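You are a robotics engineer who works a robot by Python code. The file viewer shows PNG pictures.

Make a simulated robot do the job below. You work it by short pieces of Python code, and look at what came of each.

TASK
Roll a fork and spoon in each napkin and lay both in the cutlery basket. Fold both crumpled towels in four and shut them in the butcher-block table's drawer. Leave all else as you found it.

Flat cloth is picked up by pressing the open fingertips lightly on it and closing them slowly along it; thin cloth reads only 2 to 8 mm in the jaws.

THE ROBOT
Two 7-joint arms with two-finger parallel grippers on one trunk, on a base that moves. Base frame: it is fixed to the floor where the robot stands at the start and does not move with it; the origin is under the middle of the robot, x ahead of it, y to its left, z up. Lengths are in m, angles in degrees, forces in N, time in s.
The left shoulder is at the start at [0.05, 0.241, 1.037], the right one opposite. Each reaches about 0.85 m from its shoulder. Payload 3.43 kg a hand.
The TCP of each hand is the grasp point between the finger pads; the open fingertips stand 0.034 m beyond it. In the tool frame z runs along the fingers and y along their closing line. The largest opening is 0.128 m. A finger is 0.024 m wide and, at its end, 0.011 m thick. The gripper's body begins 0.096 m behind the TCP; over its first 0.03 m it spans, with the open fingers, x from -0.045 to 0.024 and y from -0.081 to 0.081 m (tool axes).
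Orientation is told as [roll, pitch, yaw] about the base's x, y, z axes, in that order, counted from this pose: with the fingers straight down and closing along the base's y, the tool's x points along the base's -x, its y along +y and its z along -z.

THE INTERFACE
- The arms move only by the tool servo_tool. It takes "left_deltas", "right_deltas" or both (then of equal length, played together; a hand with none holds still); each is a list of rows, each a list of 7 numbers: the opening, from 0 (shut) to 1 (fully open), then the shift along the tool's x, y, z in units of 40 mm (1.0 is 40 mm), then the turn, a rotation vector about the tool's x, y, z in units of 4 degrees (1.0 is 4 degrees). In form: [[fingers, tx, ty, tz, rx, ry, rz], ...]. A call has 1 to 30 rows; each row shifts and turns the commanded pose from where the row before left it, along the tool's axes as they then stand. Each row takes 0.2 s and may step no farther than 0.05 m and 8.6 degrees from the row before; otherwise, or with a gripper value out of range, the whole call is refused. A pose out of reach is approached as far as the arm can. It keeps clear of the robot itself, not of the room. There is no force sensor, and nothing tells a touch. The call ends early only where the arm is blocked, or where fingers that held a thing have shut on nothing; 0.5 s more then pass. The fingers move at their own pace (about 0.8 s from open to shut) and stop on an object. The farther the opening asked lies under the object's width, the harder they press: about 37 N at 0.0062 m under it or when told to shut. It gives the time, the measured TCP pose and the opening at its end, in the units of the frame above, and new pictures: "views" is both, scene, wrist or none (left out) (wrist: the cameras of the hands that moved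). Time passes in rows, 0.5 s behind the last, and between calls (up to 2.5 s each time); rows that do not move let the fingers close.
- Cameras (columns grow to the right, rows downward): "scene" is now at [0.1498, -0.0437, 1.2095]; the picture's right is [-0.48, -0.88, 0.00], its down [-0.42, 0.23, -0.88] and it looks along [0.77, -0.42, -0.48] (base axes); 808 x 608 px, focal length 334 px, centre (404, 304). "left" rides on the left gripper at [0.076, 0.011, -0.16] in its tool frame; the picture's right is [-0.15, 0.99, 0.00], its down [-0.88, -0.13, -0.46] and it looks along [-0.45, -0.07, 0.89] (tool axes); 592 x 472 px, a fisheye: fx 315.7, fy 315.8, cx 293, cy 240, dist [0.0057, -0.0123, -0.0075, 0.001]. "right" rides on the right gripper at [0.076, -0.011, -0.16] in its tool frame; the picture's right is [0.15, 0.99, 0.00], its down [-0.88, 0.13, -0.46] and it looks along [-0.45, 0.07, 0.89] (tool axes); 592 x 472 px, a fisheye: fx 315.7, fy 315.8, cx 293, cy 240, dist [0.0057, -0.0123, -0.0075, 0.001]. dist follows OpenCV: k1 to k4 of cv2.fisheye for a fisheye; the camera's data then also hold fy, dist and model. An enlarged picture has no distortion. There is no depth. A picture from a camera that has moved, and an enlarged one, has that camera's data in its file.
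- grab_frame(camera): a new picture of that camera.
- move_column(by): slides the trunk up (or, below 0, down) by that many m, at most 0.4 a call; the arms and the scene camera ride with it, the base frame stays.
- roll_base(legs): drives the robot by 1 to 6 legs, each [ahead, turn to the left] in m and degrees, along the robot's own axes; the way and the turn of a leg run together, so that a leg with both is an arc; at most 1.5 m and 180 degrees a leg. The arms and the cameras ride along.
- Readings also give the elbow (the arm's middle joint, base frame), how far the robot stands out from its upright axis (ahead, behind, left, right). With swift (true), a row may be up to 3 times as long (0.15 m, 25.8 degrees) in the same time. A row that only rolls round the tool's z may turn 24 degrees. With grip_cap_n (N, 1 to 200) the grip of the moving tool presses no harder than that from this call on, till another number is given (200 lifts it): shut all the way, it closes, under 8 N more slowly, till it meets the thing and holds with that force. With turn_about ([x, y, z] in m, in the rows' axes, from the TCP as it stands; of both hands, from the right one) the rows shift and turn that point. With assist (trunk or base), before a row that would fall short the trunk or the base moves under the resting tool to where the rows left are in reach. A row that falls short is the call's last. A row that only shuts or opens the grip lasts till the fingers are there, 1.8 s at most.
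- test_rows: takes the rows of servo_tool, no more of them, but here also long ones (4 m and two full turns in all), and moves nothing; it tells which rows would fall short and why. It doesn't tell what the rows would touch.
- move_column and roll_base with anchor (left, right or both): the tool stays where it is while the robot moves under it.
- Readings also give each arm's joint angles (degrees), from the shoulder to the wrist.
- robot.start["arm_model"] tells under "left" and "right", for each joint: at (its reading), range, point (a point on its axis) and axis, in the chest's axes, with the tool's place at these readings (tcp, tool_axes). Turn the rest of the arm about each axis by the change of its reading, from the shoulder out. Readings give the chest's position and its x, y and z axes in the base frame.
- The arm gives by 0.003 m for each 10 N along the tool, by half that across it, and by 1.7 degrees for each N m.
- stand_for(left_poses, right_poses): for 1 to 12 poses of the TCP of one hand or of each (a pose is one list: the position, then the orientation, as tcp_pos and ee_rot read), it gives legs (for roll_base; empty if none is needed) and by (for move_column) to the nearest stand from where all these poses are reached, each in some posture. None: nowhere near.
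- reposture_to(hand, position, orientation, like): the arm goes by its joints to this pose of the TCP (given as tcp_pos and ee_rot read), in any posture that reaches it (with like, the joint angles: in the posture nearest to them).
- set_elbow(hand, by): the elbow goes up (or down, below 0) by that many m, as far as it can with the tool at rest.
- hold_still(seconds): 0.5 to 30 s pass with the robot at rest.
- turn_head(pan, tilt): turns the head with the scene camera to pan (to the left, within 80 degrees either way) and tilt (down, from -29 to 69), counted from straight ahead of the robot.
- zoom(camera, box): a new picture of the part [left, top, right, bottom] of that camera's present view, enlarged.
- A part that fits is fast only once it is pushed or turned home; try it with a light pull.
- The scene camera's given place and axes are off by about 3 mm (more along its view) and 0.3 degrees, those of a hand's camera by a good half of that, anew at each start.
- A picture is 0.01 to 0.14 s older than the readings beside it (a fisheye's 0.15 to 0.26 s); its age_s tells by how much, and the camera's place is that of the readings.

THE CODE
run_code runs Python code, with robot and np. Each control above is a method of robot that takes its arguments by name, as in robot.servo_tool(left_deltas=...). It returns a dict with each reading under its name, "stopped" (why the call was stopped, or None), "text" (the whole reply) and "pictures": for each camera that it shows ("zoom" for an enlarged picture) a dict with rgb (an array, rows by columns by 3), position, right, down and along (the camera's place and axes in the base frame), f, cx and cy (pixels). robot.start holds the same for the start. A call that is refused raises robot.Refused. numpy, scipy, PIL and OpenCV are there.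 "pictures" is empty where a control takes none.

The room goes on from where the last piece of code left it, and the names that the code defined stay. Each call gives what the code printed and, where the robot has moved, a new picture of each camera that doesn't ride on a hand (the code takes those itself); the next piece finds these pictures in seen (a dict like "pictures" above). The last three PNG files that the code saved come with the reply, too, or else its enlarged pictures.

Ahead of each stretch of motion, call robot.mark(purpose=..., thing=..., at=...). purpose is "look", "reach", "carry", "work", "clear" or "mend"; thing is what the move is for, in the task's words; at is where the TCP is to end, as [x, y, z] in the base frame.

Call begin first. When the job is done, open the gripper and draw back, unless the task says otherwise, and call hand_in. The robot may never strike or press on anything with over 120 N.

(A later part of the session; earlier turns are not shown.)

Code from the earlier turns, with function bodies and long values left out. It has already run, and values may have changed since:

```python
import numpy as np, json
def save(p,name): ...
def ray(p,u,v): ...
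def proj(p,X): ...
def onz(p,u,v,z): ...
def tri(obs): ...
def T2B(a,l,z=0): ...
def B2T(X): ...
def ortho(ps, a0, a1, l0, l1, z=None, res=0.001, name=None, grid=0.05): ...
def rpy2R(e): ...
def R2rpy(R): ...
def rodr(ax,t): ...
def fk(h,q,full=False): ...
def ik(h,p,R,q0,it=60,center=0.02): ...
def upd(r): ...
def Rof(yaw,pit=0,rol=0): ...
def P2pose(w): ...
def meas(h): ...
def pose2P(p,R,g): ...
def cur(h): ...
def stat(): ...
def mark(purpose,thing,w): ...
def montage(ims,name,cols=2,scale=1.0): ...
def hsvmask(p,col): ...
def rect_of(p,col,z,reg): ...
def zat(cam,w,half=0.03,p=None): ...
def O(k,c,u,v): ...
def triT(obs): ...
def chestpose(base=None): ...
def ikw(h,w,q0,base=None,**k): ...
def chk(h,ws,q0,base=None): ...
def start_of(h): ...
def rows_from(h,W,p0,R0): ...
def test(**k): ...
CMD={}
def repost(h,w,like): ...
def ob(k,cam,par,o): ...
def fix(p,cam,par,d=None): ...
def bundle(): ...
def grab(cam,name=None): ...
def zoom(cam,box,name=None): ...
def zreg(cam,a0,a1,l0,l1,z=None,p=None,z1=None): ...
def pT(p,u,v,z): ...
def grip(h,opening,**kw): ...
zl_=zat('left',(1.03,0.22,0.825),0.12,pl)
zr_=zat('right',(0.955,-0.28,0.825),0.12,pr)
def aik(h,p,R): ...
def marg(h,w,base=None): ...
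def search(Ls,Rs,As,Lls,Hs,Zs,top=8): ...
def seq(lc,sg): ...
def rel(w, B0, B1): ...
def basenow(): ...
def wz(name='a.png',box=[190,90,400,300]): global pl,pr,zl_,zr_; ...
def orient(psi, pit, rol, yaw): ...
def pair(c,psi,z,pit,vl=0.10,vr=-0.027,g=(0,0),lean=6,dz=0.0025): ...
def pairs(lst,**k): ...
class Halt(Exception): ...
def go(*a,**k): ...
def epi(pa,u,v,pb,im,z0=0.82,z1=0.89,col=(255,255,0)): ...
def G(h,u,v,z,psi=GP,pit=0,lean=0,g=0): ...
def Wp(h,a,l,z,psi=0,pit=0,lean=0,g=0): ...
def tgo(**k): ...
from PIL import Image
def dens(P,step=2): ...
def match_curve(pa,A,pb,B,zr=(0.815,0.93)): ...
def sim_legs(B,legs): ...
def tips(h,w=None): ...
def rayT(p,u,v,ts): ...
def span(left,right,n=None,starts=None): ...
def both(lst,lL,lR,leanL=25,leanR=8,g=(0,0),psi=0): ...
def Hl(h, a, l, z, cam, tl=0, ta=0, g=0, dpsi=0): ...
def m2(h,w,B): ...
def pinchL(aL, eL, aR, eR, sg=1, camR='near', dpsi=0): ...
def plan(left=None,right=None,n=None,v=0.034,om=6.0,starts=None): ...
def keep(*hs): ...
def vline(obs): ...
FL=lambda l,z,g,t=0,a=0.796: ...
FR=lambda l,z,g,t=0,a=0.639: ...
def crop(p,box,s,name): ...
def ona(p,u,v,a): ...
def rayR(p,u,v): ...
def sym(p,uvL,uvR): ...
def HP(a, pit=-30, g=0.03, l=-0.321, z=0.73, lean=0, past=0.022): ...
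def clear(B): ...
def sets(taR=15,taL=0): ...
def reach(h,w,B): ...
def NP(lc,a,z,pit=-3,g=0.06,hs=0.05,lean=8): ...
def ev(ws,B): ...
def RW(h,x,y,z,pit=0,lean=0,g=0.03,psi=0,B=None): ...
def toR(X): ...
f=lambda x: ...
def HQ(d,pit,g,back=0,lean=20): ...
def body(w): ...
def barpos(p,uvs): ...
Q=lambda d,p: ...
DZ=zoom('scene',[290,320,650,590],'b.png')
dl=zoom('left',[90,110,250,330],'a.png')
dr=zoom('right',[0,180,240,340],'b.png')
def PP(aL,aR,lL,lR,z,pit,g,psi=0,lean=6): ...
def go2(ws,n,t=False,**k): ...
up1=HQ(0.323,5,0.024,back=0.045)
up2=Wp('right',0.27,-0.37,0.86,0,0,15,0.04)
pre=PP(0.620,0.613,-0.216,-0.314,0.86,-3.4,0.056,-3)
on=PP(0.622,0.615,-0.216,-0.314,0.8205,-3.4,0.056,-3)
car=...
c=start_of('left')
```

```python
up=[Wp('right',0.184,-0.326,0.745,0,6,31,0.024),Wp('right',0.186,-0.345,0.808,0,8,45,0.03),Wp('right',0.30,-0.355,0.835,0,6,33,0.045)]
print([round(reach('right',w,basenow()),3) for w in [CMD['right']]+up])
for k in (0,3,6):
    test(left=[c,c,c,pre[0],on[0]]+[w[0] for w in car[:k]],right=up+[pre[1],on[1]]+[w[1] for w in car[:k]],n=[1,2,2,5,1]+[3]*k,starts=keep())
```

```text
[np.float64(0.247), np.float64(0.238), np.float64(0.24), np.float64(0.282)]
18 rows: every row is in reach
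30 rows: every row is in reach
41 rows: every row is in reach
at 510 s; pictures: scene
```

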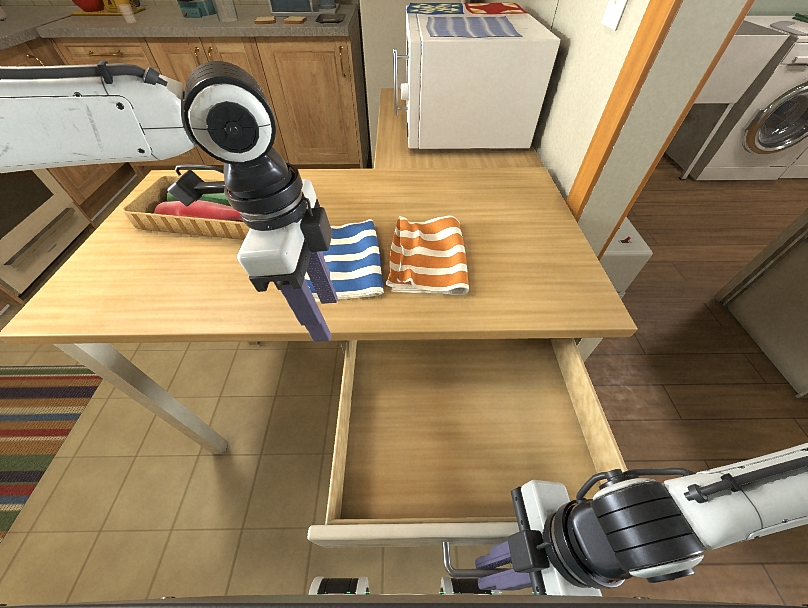

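```python
CMD['right']=np.array(Q(0.33,7),float)
rel=HQ(0.3235,6,0.024,back=0.005)
mark('clear','drawer',up[1])
tgo(right=[rel[:6]+[0.012],rel],n=[1,1],starts={'right':CMD['right'].copy()})
c=start_of('left')
mark('reach','orange towel',pre[1])
c1=c.copy(); 
tgo(left=[c,c,Wp('left',0.49,-0.125,0.915,-1,-1,6,0.056),pre[0]],right=up+[pre[1]],n=[2,3,4,10],starts=keep())
wz('a.png',[130,40,470,380])
```

```text
right 2 rows -> [0.1831, -0.3181, 0.7158, 90.0334, 6.118, 20.1157, 0.023] err [-0.0009, 0.0, 0.0] [68.0, 53.0, -125.3, 139.8, 41.1, -49.9, 9.7]
left 19 rows -> [0.6199, -0.2155, 0.86, -92.9774, -2.9774, -5.9716, 0.0554] err [-0.0001, 0.0005, 0.0] [90.0, 0.2, -100.5, 45.9, 99.4, -76.1, -47.5]
right 19 rows -> [0.6127, -0.3133, 0.8603, 86.8269, -3.7132, 5.915, 0.0567] err [-0.0003, 0.0007, 0.0003] [92.5, 18.6, -103.1, 63.9, 99.4, -73.3, -43.8]
at 515 s; pictures: scene, a.png
```

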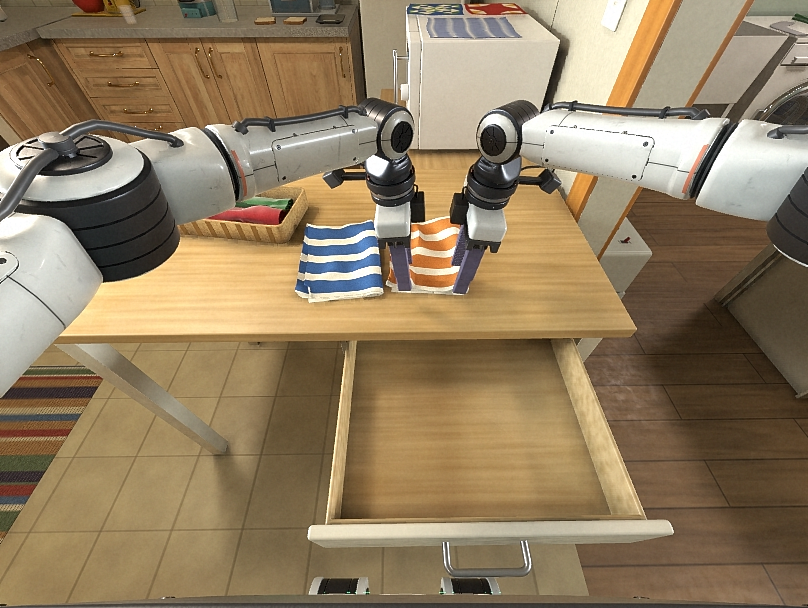

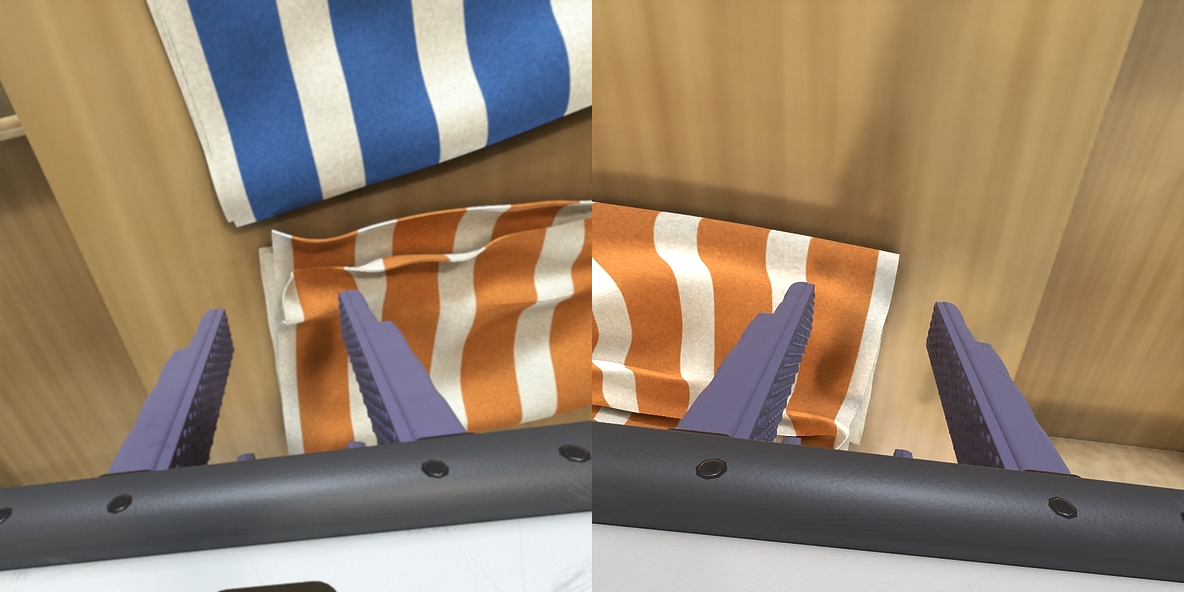

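```python
oL=ortho(zl_,0.57,0.70,-0.30,-0.16,z=0.825,res=0.00025,grid=0.01); oR=ortho(zr_,0.57,0.70,-0.37,-0.23,z=0.825,res=0.00025,grid=0.01)
Image.fromarray(np.hstack([oL,oR])).save('o.png')
zs=zreg('scene',0.57,0.70,-0.36,-0.16); save(zs,'b.png')
print(tips('left',on[0]),tips('right',on[1]))
```

```text
{(1, 1): [0.6506, -0.2055, 0.8209], (1, -1): [0.6492, -0.2294, 0.8234], (-1, 1): [0.5948, -0.2026, 0.8176], (-1, -1): [0.5934, -0.2265, 0.8201]} {(1, 1): [0.5865, -0.3245, 0.8176], (1, -1): [0.5876, -0.3006, 0.8201], (-1, 1): [0.6424, -0.3274, 0.8209], (-1, -1): [0.6435, -0.3035, 0.8234]}
at 515 s; pictures: o.png, b.png
```

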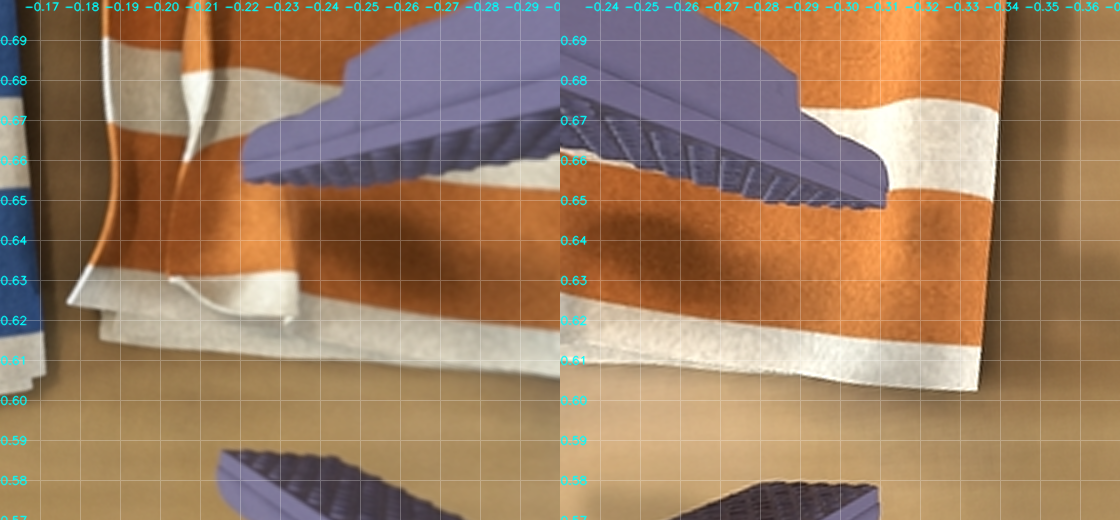

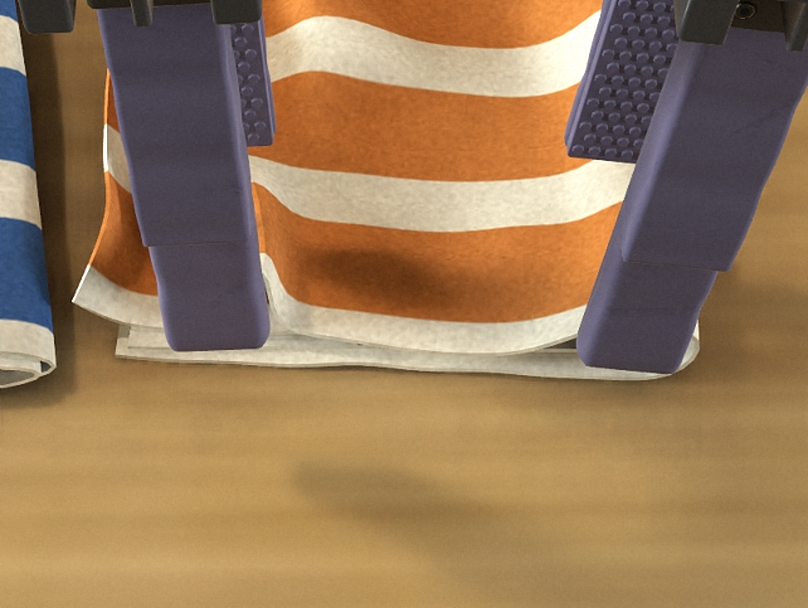

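```python
iL,iR=0.651,0.641; lL,lR=-0.213,-0.313
def PN(g,z,pit,dl=0,dr=0,zr=None,sh=0): return Wp('left',iL-g/2+sh,lL+dl,z,-3,pit,6,g),Wp('right',iR-g/2+sh,lR+dr,zr or z,-3,pit,6,g)
ws=[PN(0.052,0.840,-3.6,-0.025,-0.016,0.854),PN(0.052,0.831,-3.6,-0.014,-0.006,0.845),PN(0.052,0.828,-3.6,-0.002,0,0.832),PN(0.052,0.8205,-3.6)]
mark('reach','orange towel',ws[-1][1])
go2(ws,[2,2,2,2])
wz('a.png',[170,70,430,330])
```

```text
left 8 rows -> [0.6256, -0.2134, 0.8238, -92.9129, -3.4693, -6.1966, 0.0524] err [0.0006, -0.0004, 0.0033] [85.5, -1.2, -100.5, 41.7, 97.0, -73.0, -49.9]
right 8 rows -> [0.6159, -0.3118, 0.8239, 86.8787, -4.1099, 5.9995, 0.0518] err [0.0009, 0.0012, 0.0034] [88.6, 17.2, -104.3, 61.2, 97.8, -69.5, -44.9]
at 517 s; pictures: scene, a.png
```

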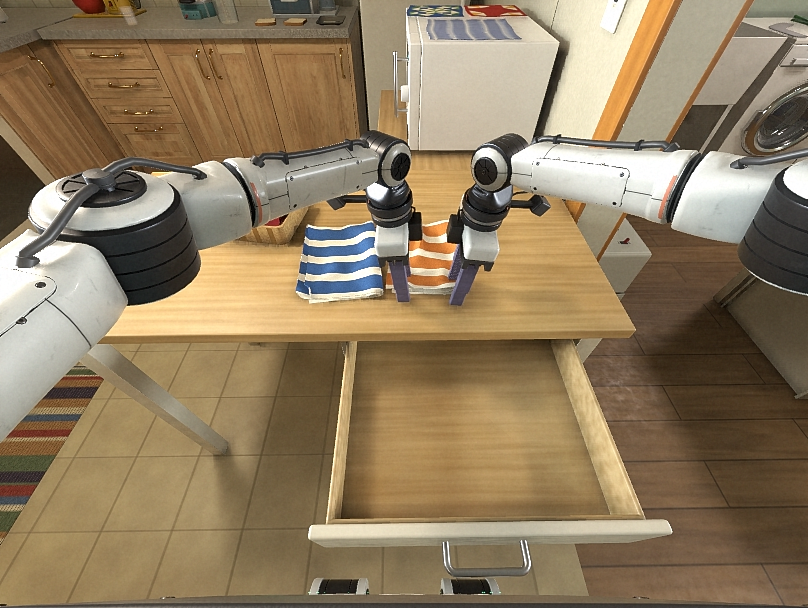

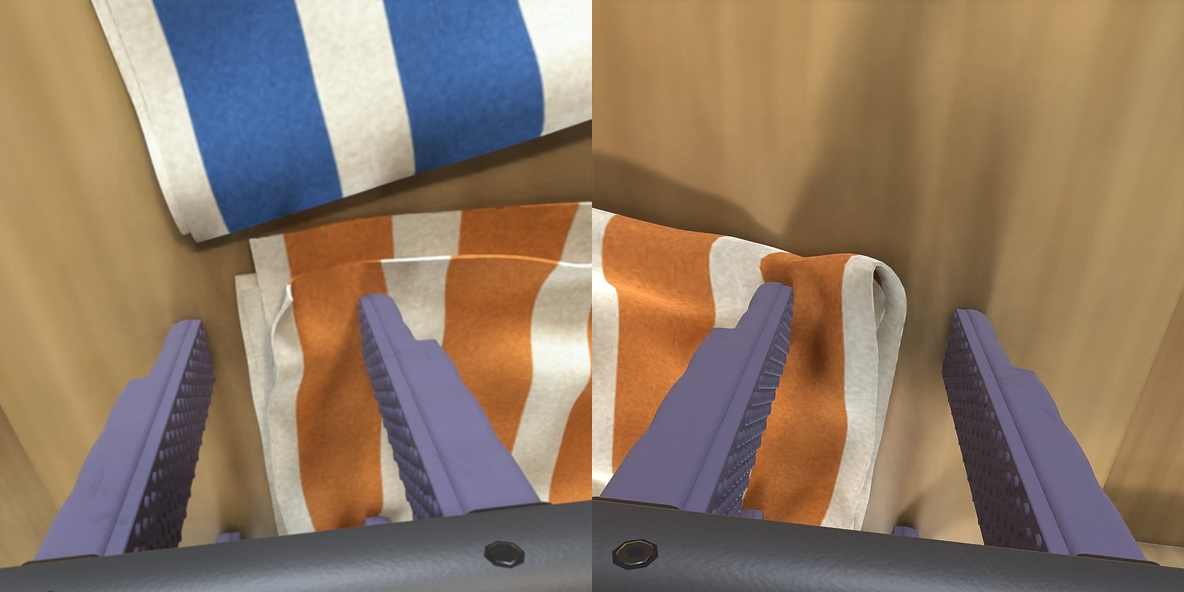

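```python
mark('reach','orange towel',PN(0.0,0.822,-6)[1])
go2([PN(0.036,0.8205,-4.3),PN(0.022,0.8206,-5.3)],[4,4])
wz('a.png',[170,70,430,330])
zs=zreg('scene',0.57,0.70,-0.36,-0.16); save(zs,'b.png')
```

```text
left 8 rows -> [0.6387, -0.2135, 0.8244, -93.0327, -4.9328, -6.4955, 0.0207] err [-0.0013, -0.0005, 0.0038] [85.1, -2.6, -100.0, 38.0, 96.4, -72.2, -52.4]
right 8 rows -> [0.6297, -0.3119, 0.8241, 87.1419, -5.6596, 5.6515, 0.0212] err [-0.0003, 0.0011, 0.0035] [88.3, 15.8, -104.0, 58.3, 96.9, -68.9, -46.4]
at 519 s; pictures: scene, a.png, b.png
```

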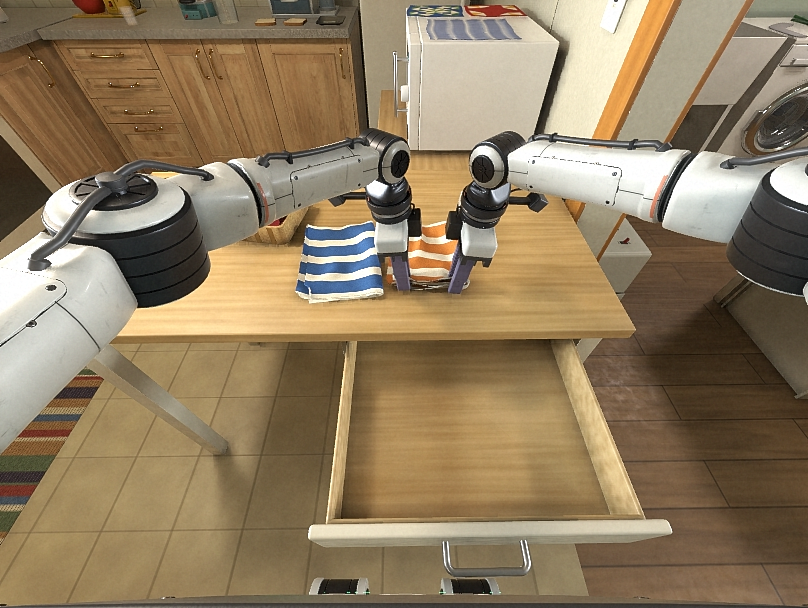

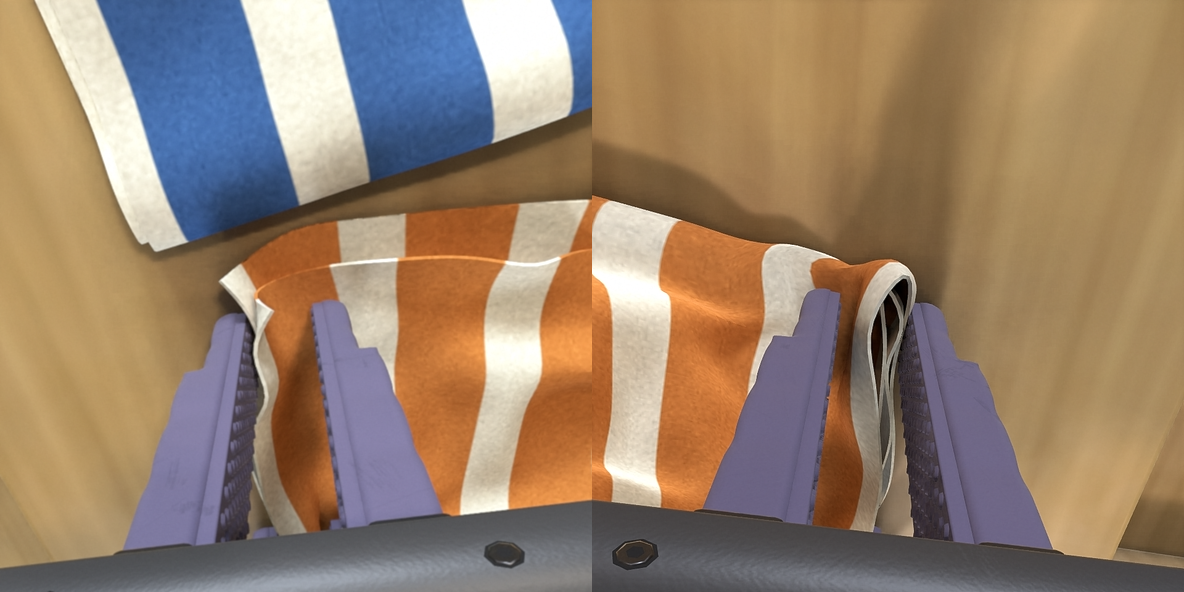

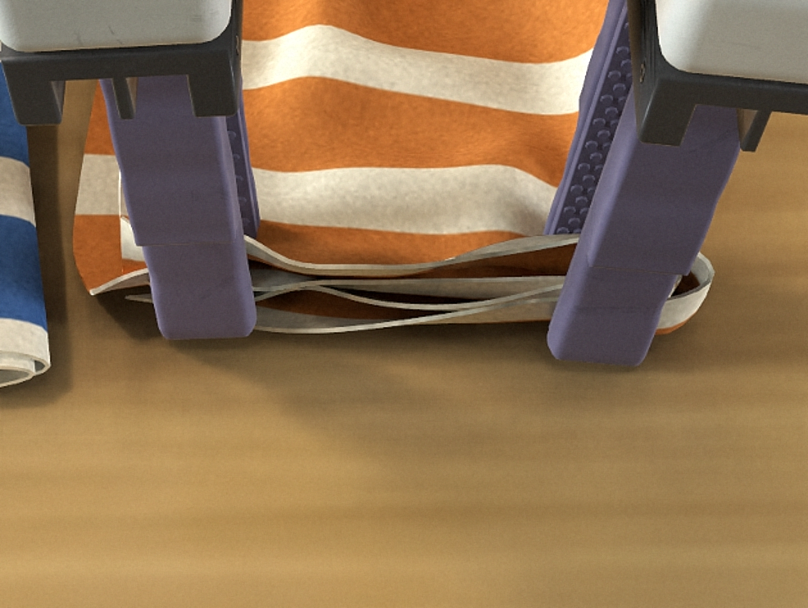

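```python
w=PN(0.009,0.8215,-5.5); w[0][6]=0;w[1][6]=0
go2([w],[4]); grip(['left','right'],0)
wz('b.png',[170,70,430,330])
mark('carry','orange towel',PP(0.31,0.31,-0.36,-0.46,0.70,8,0)[1])
go2([PP(0.640,0.631,-0.213,-0.313,0.85,-4,0,-3),PP(0.612,0.605,-0.216,-0.316,0.905,-2,0,-2)],[2,3])
wz('a.png',[130,40,470,380])
zs=zreg('scene',0.57,0.80,-0.36,-0.16,z1=0.92); save(zs,'c.png')
```

```text
left 4 rows -> [0.6449, -0.2137, 0.825, -92.7163, -5.2778, -6.285, 0.0043] err [-0.0016, -0.0007, 0.0035] [84.8, -4.3, -99.7, 34.4, 96.4, -72.5, -53.9]
right 4 rows -> [0.6364, -0.3122, 0.8272, 87.2123, -5.9509, 5.6468, 0.0047] err [-0.0001, 0.0008, 0.0057] [88.2, 14.8, -103.5, 55.9, 97.1, -69.4, -47.9]
grip [0.0043, 0.0043]
left 5 rows -> [0.6117, -0.2158, 0.905, -92.0086, -1.6746, -6.1655, 0.0043] err [-0.0003, 0.0002, 0.0] [93.1, 1.2, -97.1, 47.8, 100.0, -81.3, -45.4]
right 5 rows -> [0.6042, -0.3156, 0.9051, 87.8986, -2.1014, 5.7303, 0.0041] err [-0.0008, 0.0004, 0.0001] [96.4, 19.3, -101.8, 65.0, 102.4, -78.4, -44.7]
at 524 s; pictures: scene, b.png, a.png, c.png
```

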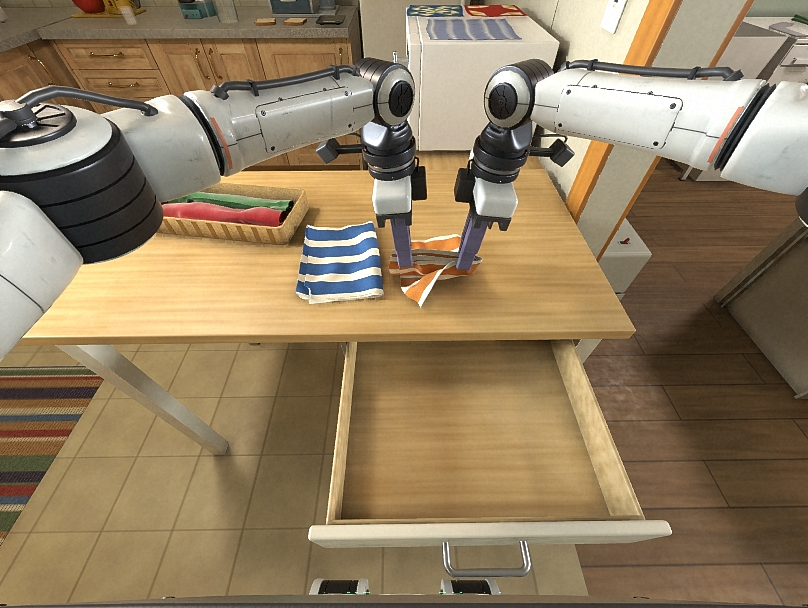

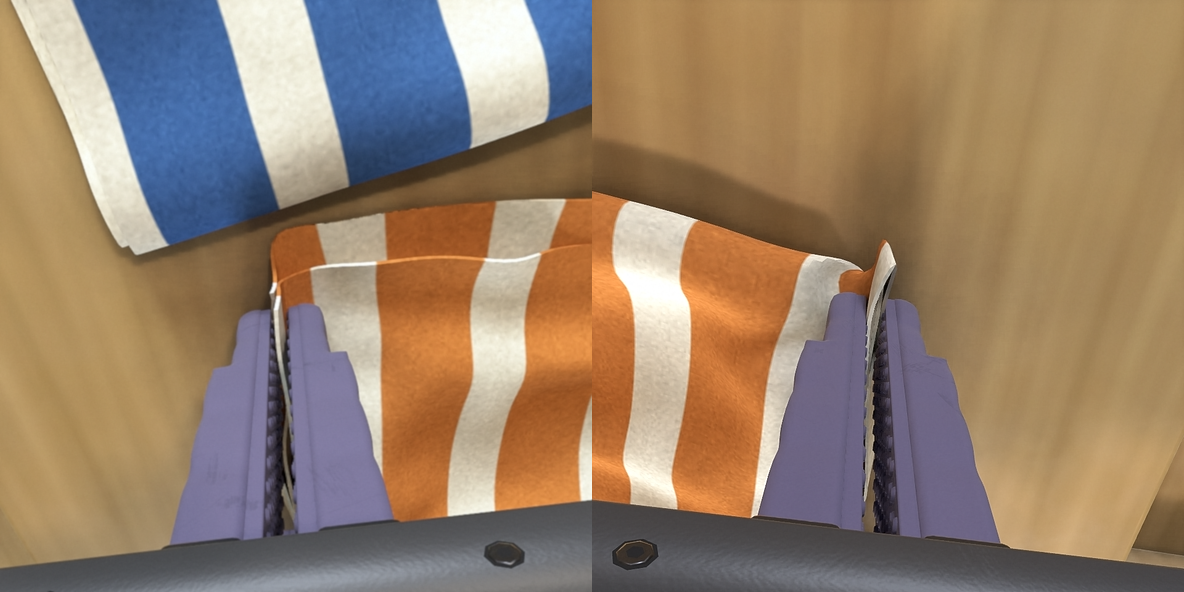

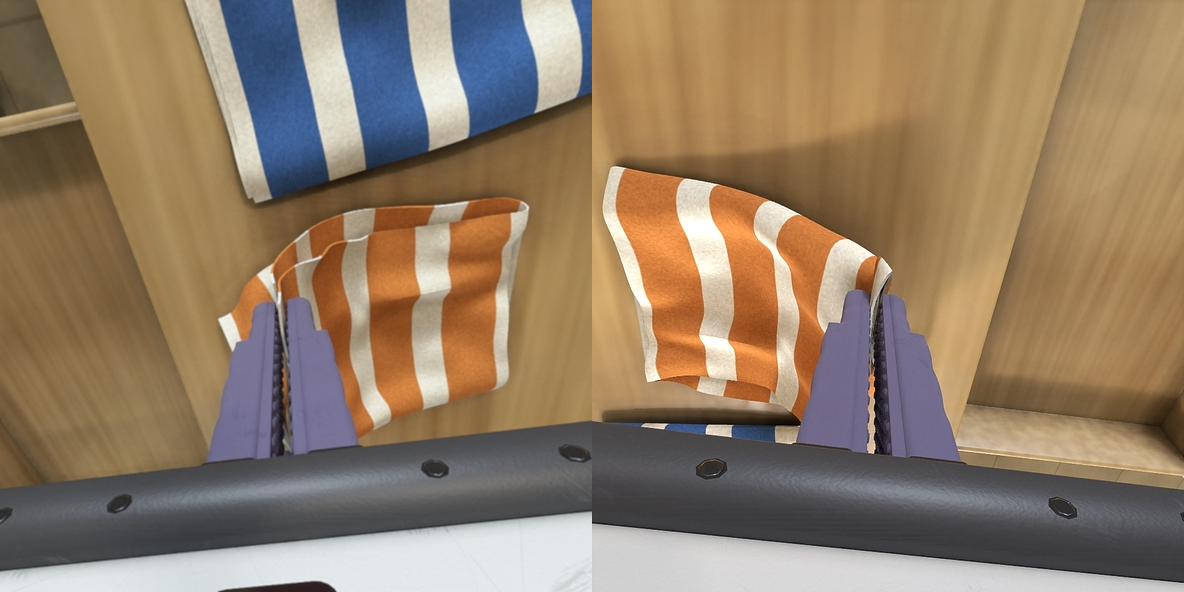

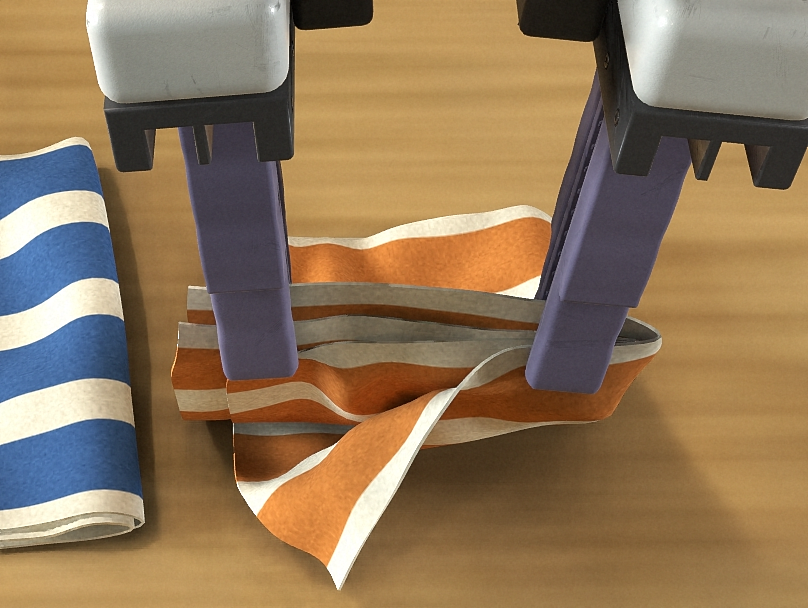

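```python
print('corner',triT([(zs,338,588),(zl_,219,317)]))
print('far corners',pT(zl_,528,205,0.83),pT(zr_,611-592,166,0.835))
for uv in ((238,483),(232,400),(455,388)):
    print(uv,[pT(zs,*uv,zz) for zz in (0.83,0.86,0.89)])
zq=zoom('left',[230,160,330,260],'a.png')
zs2=zoom('scene',[385,240,490,318],'b.png')
```

```text
corner ([0.5668, -0.2401, 0.8331], [0.0013, 0.0013])
far corners [ 0.7737 -0.2039  0.83  ] [ 0.7629 -0.3558  0.835 ]
(238, 483) [array([ 0.622 , -0.2064,  0.83  ]), array([ 0.5938, -0.2064,  0.86  ]), array([ 0.5656, -0.2063,  0.89  ])]
(232, 400) [array([ 0.6664, -0.2044,  0.83  ]), array([ 0.6355, -0.2045,  0.86  ]), array([ 0.6045, -0.2046,  0.89  ])]
(455, 388) [array([ 0.6719, -0.2922,  0.83  ]), array([ 0.6406, -0.2868,  0.86  ]), array([ 0.6093, -0.2814,  0.89  ])]
at 524 s; pictures: a.png, b.png
```

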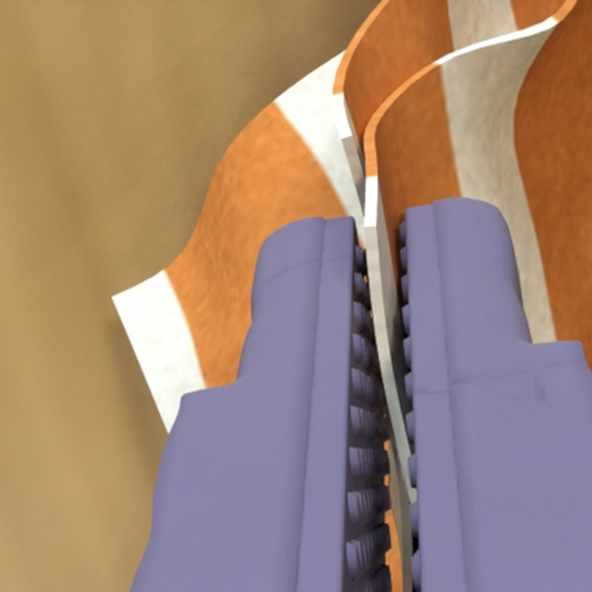

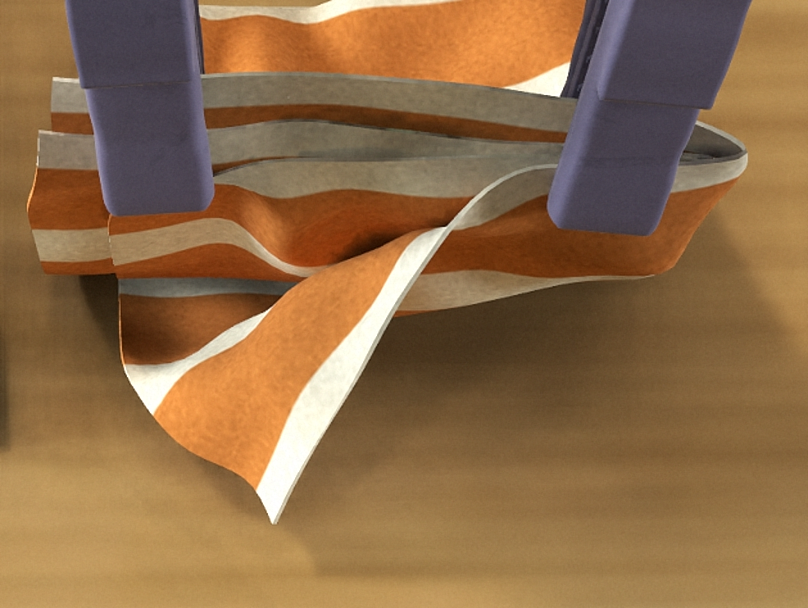

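```python
w1=(Wp('left',0.606,-0.228,0.868,-2,-3,3,0),Wp('right',0.600,-0.328,0.866,-2,-3,6,0))
w2=(Wp('left',0.606,-0.239,0.836,-2,-3,1,0),Wp('right',0.600,-0.339,0.830,-2,-4,6,0))
mark('mend','orange towel',w2[0])
go2([w1,w2],[3,3])
wz('a.png',[130,40,470,380])
zs=zreg('scene',0.53,0.70,-0.39,-0.17,z1=0.85); save(zs,'c.png')
```

```text
left 6 rows -> [0.6052, -0.2394, 0.8372, -92.1378, -3.0562, -1.2165, 0.0043] err [-0.0008, -0.0004, 0.0012] [87.0, -6.9, -100.4, 40.7, 94.2, -78.3, -43.7]
right 6 rows -> [0.5997, -0.3387, 0.832, 87.9447, -4.4891, 5.8601, 0.0041] err [-0.0003, 0.0003, 0.002] [91.1, 23.8, -105.8, 70.3, 97.4, -68.6, -43.7]
at 525 s; pictures: scene, a.png, c.png
```

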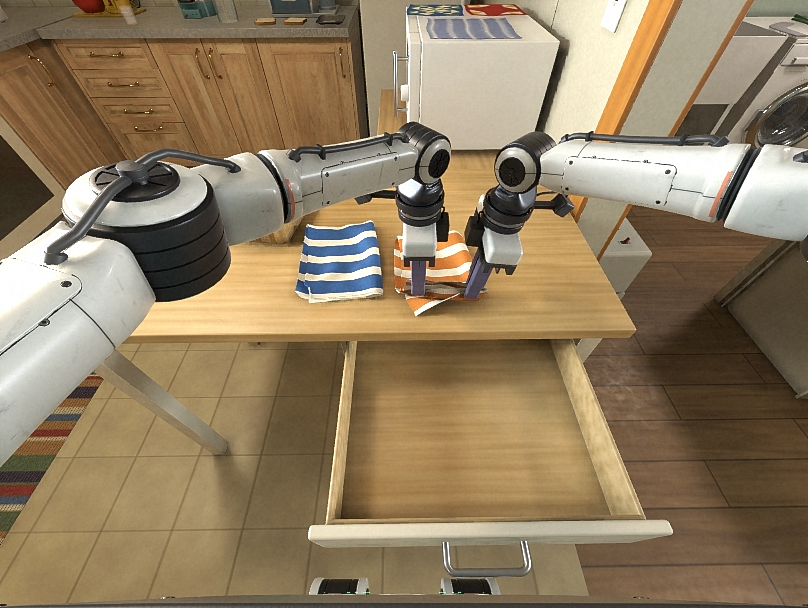

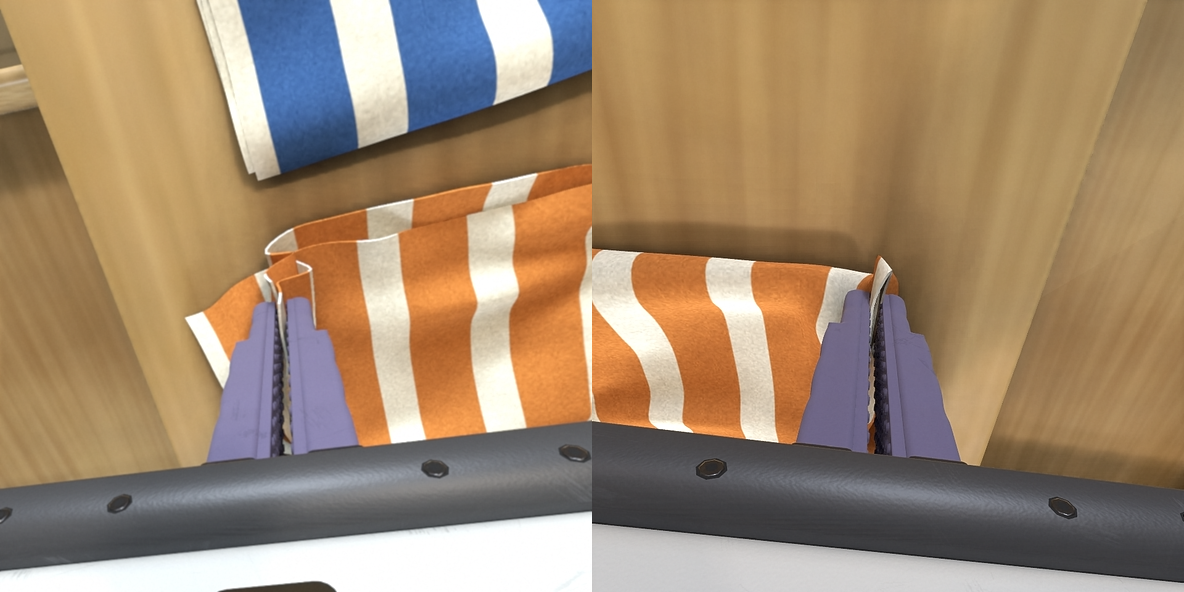

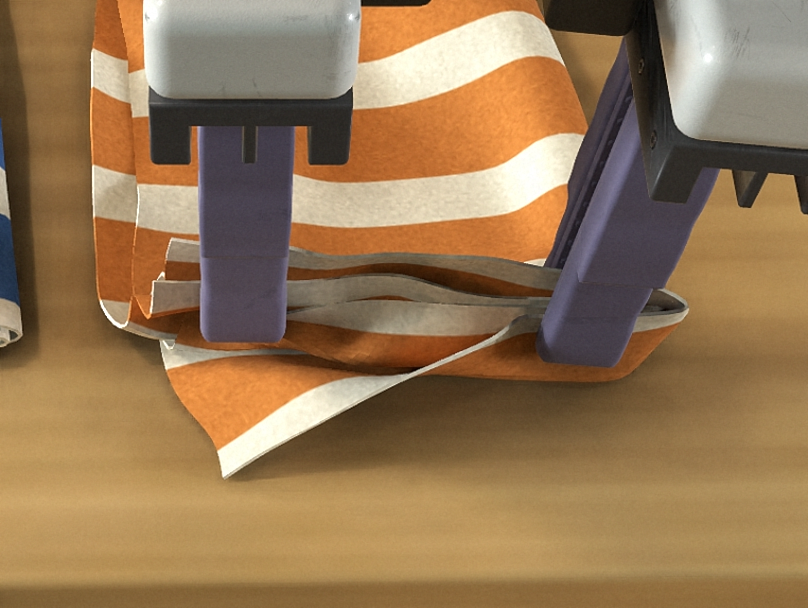

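```python
w3=(Wp('left',0.587,-0.238,0.838,-2,-3,0,0),Wp('right',0.580,-0.338,0.834,-2,-4,7,0))
mark('mend','orange towel',w3[0])
go2([w3],[3])
zs=zreg('scene',0.52,0.68,-0.39,-0.17,z1=0.85); save(zs,'b.png')
tgo(left=[Wp('left',0.590-0.026,-0.238,0.836,-2,-2,0,0.052)],n=[4],starts=keep('left'))
wz('a.png',[130,40,470,380])
zs=zreg('scene',0.52,0.68,-0.39,-0.17,z1=0.85); save(zs,'c.png')
```

```text
left 3 rows -> [0.5868, -0.2375, 0.8382, -91.8028, -3.3015, -0.0038, 0.0043] err [-0.0002, 0.0005, 0.0002] [88.4, -4.1, -102.5, 49.7, 94.1, -77.6, -37.2]
right 3 rows -> [0.58, -0.3381, 0.8349, 87.7811, -4.5299, 6.6494, 0.0041] err [-0.0, -0.0001, 0.0009] [91.7, 27.1, -106.0, 77.2, 96.1, -67.5, -39.9]
left 4 rows -> [0.5637, -0.238, 0.8359, -91.8025, -2.2021, 0.0308, 0.0524] err [-0.0003, 0.0, -0.0001] [88.6, -1.5, -102.3, 56.9, 93.6, -77.9, -32.6]
at 528 s; pictures: scene, b.png, a.png, c.png
```

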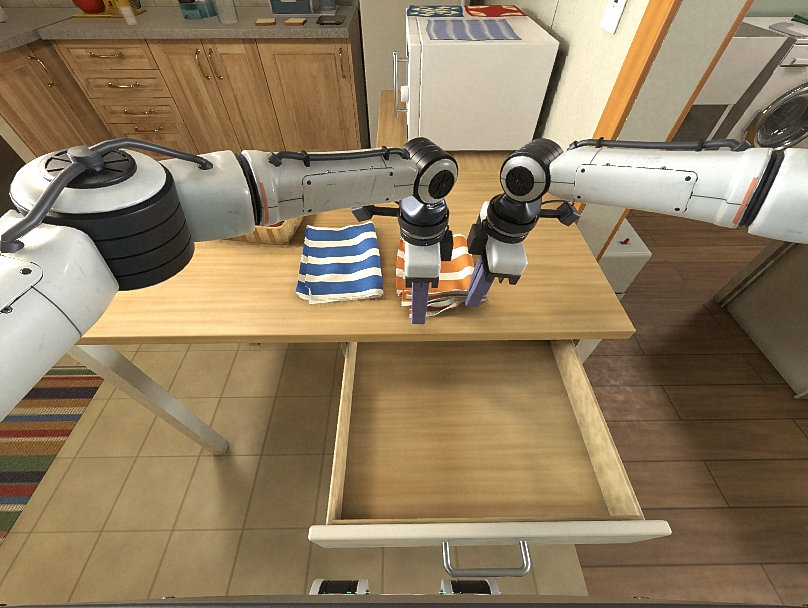

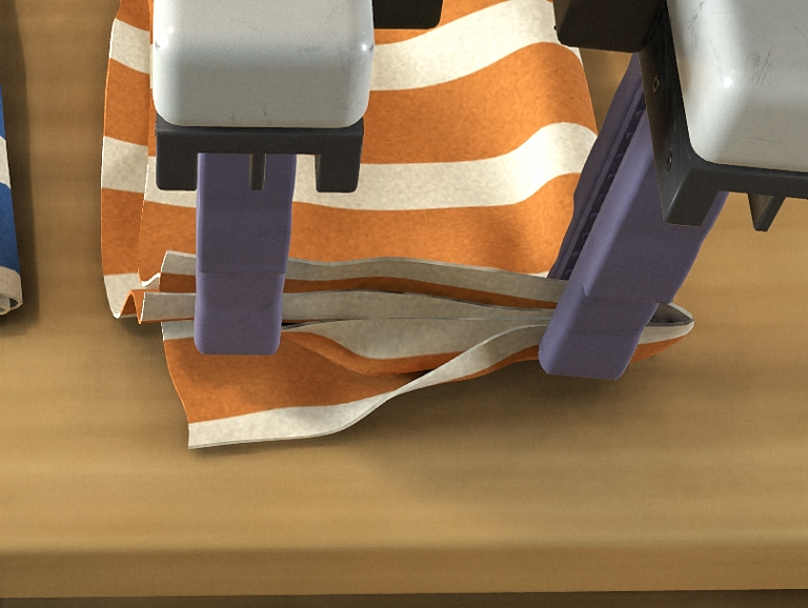

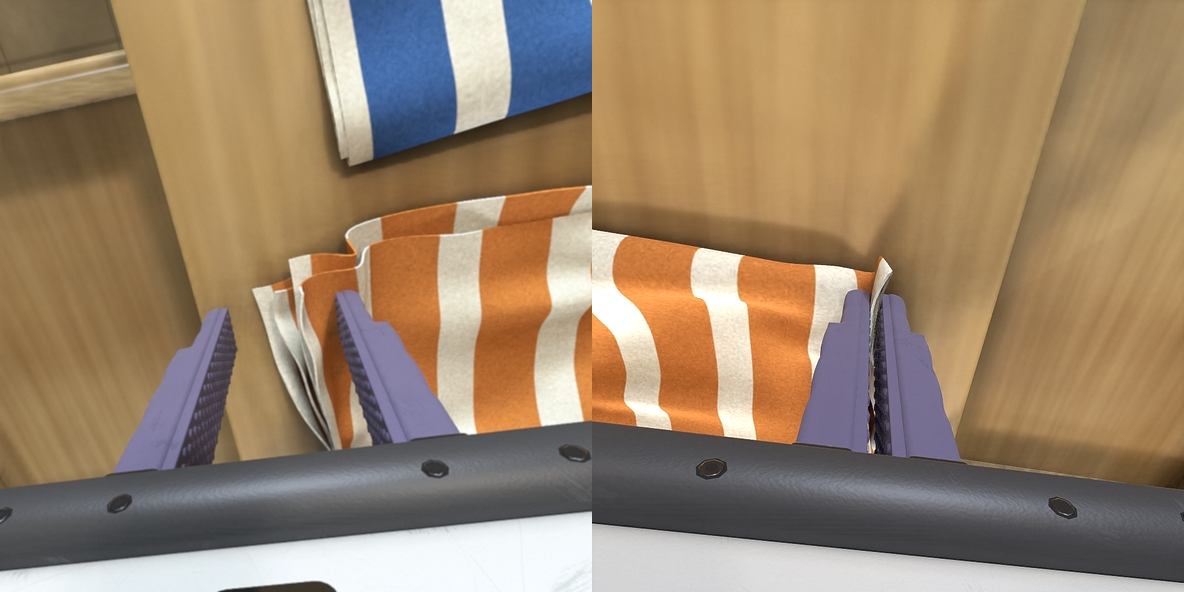

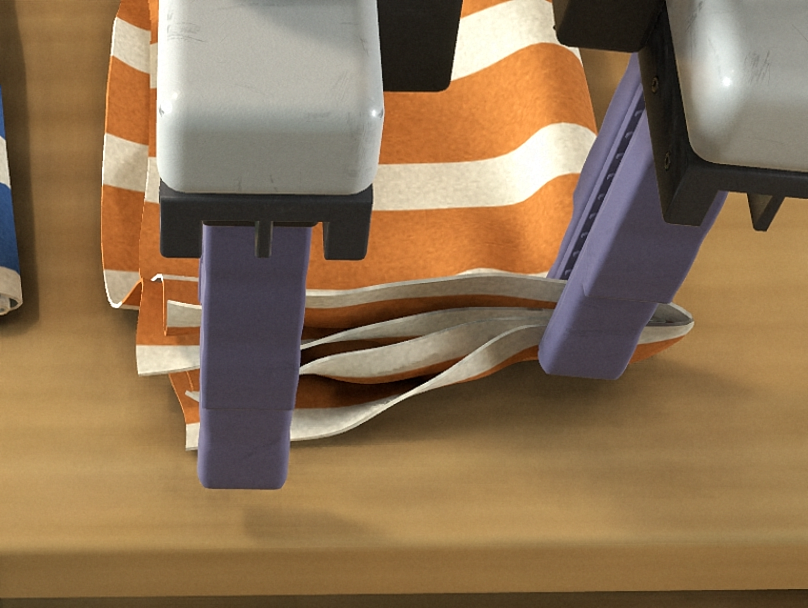

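```python
iL=0.593
def LN(g,z=0.8193,dh=0.0047,gg=None): return Wp('left',iL-g/2,-0.239,z,-2,-np.degrees(np.arcsin(dh/(g+0.011))),0,g if gg is None else gg)
mark('mend','orange towel',LN(0.01))
tgo(left=[LN(0.052,0.828),LN(0.052)],n=[2,2],starts=keep('left'))
print(tips('left'))
tgo(left=[LN(0.038),LN(0.024)],n=[4,4],starts=keep('left'))
print(tips('left'))
wz('a.png',[170,70,430,330])
zs=zreg('scene',0.52,0.68,-0.39,-0.17,z1=0.85); save(zs,'c.png')
```

```text
left 4 rows -> [0.5668, -0.2391, 0.823, -91.8023, -4.5009, -0.0416, 0.0524] err [-0.0002, -0.0001, 0.0037] [87.5, -1.2, -103.3, 58.5, 90.9, -75.3, -30.6]
{(1, 1): [0.5933, -0.228, 0.8251], (1, -1): [0.5925, -0.252, 0.825], (-1, 1): [0.5411, -0.2263, 0.821], (-1, -1): [0.5403, -0.2503, 0.8209]}
left 8 rows -> [0.5791, -0.2396, 0.8232, -92.0811, -7.6949, -0.2813, 0.0232] err [-0.0019, -0.0006, 0.0039] [87.7, -0.8, -103.8, 59.6, 88.2, -73.1, -29.4]
{(1, 1): [0.5911, -0.2281, 0.8248], (1, -1): [0.5902, -0.2521, 0.8248], (-1, 1): [0.5681, -0.2272, 0.8217], (-1, -1): [0.5672, -0.2512, 0.8217]}
at 531 s; pictures: scene, a.png, c.png
```

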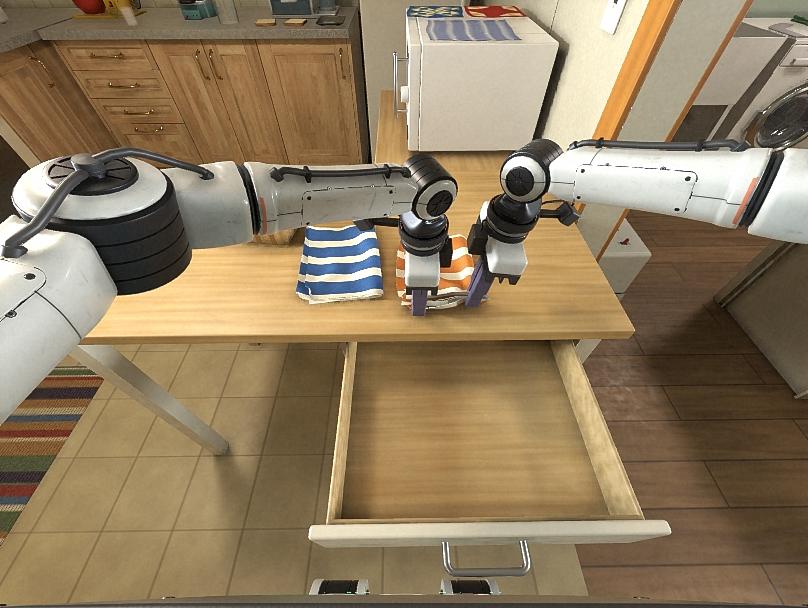

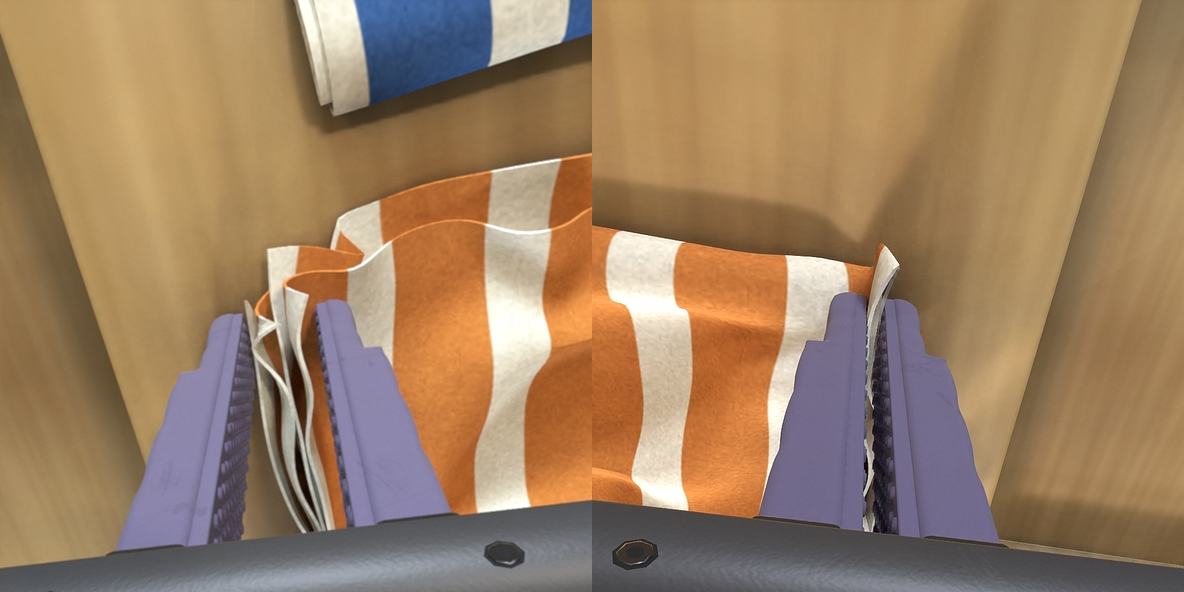

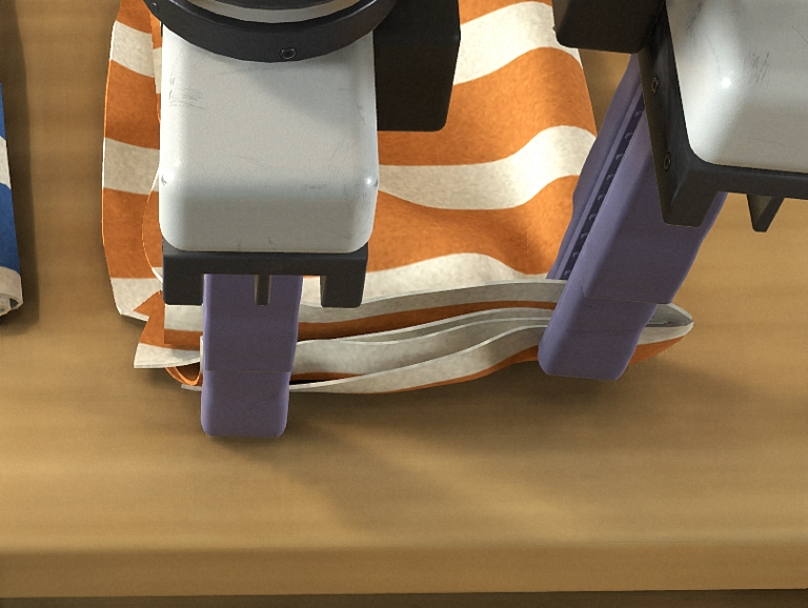

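```python
w=Wp('left',iL-0.006,-0.239,0.8215,-2,-7.7,0,0)
tgo(left=[w],n=[4],starts=keep('left')); grip('left',0)
mark('carry','orange towel',PP(0.31,0.31,-0.36,-0.46,0.70,8,0)[1])
go2([(Wp('left',0.582,-0.240,0.855,-2,-5,2,0),Wp('right',0.576,-0.339,0.860,-2,-4,6,0)),PP(0.555,0.551,-0.246,-0.345,0.92,-2,0,-1,lean=5)],[2,3])
wz('a.png',[130,40,470,380])
zs=zreg('scene',0.52,0.72,-0.39,-0.19,z1=0.93); save(zs,'c.png')
```

```text
left 4 rows -> [0.5857, -0.2399, 0.8243, -92.1534, -7.6869, -0.4928, 0.0063] err [-0.0013, -0.0009, 0.0028] [88.4, -1.6, -105.1, 57.4, 90.3, -72.3, -31.2]
grip [0.0063]
left 5 rows -> [0.5546, -0.2454, 0.9207, -90.7347, -1.9313, -4.828, 0.0041] err [-0.0004, 0.0006, 0.0007] [96.4, 3.5, -97.3, 64.7, 99.4, -81.4, -29.6]
right 5 rows -> [0.5507, -0.3452, 0.921, 89.0381, -1.9736, 4.7703, 0.0041] err [-0.0003, -0.0002, 0.001] [99.9, 30.4, -101.6, 84.1, 100.7, -79.4, -37.7]
at 534 s; pictures: scene, a.png, c.png
```

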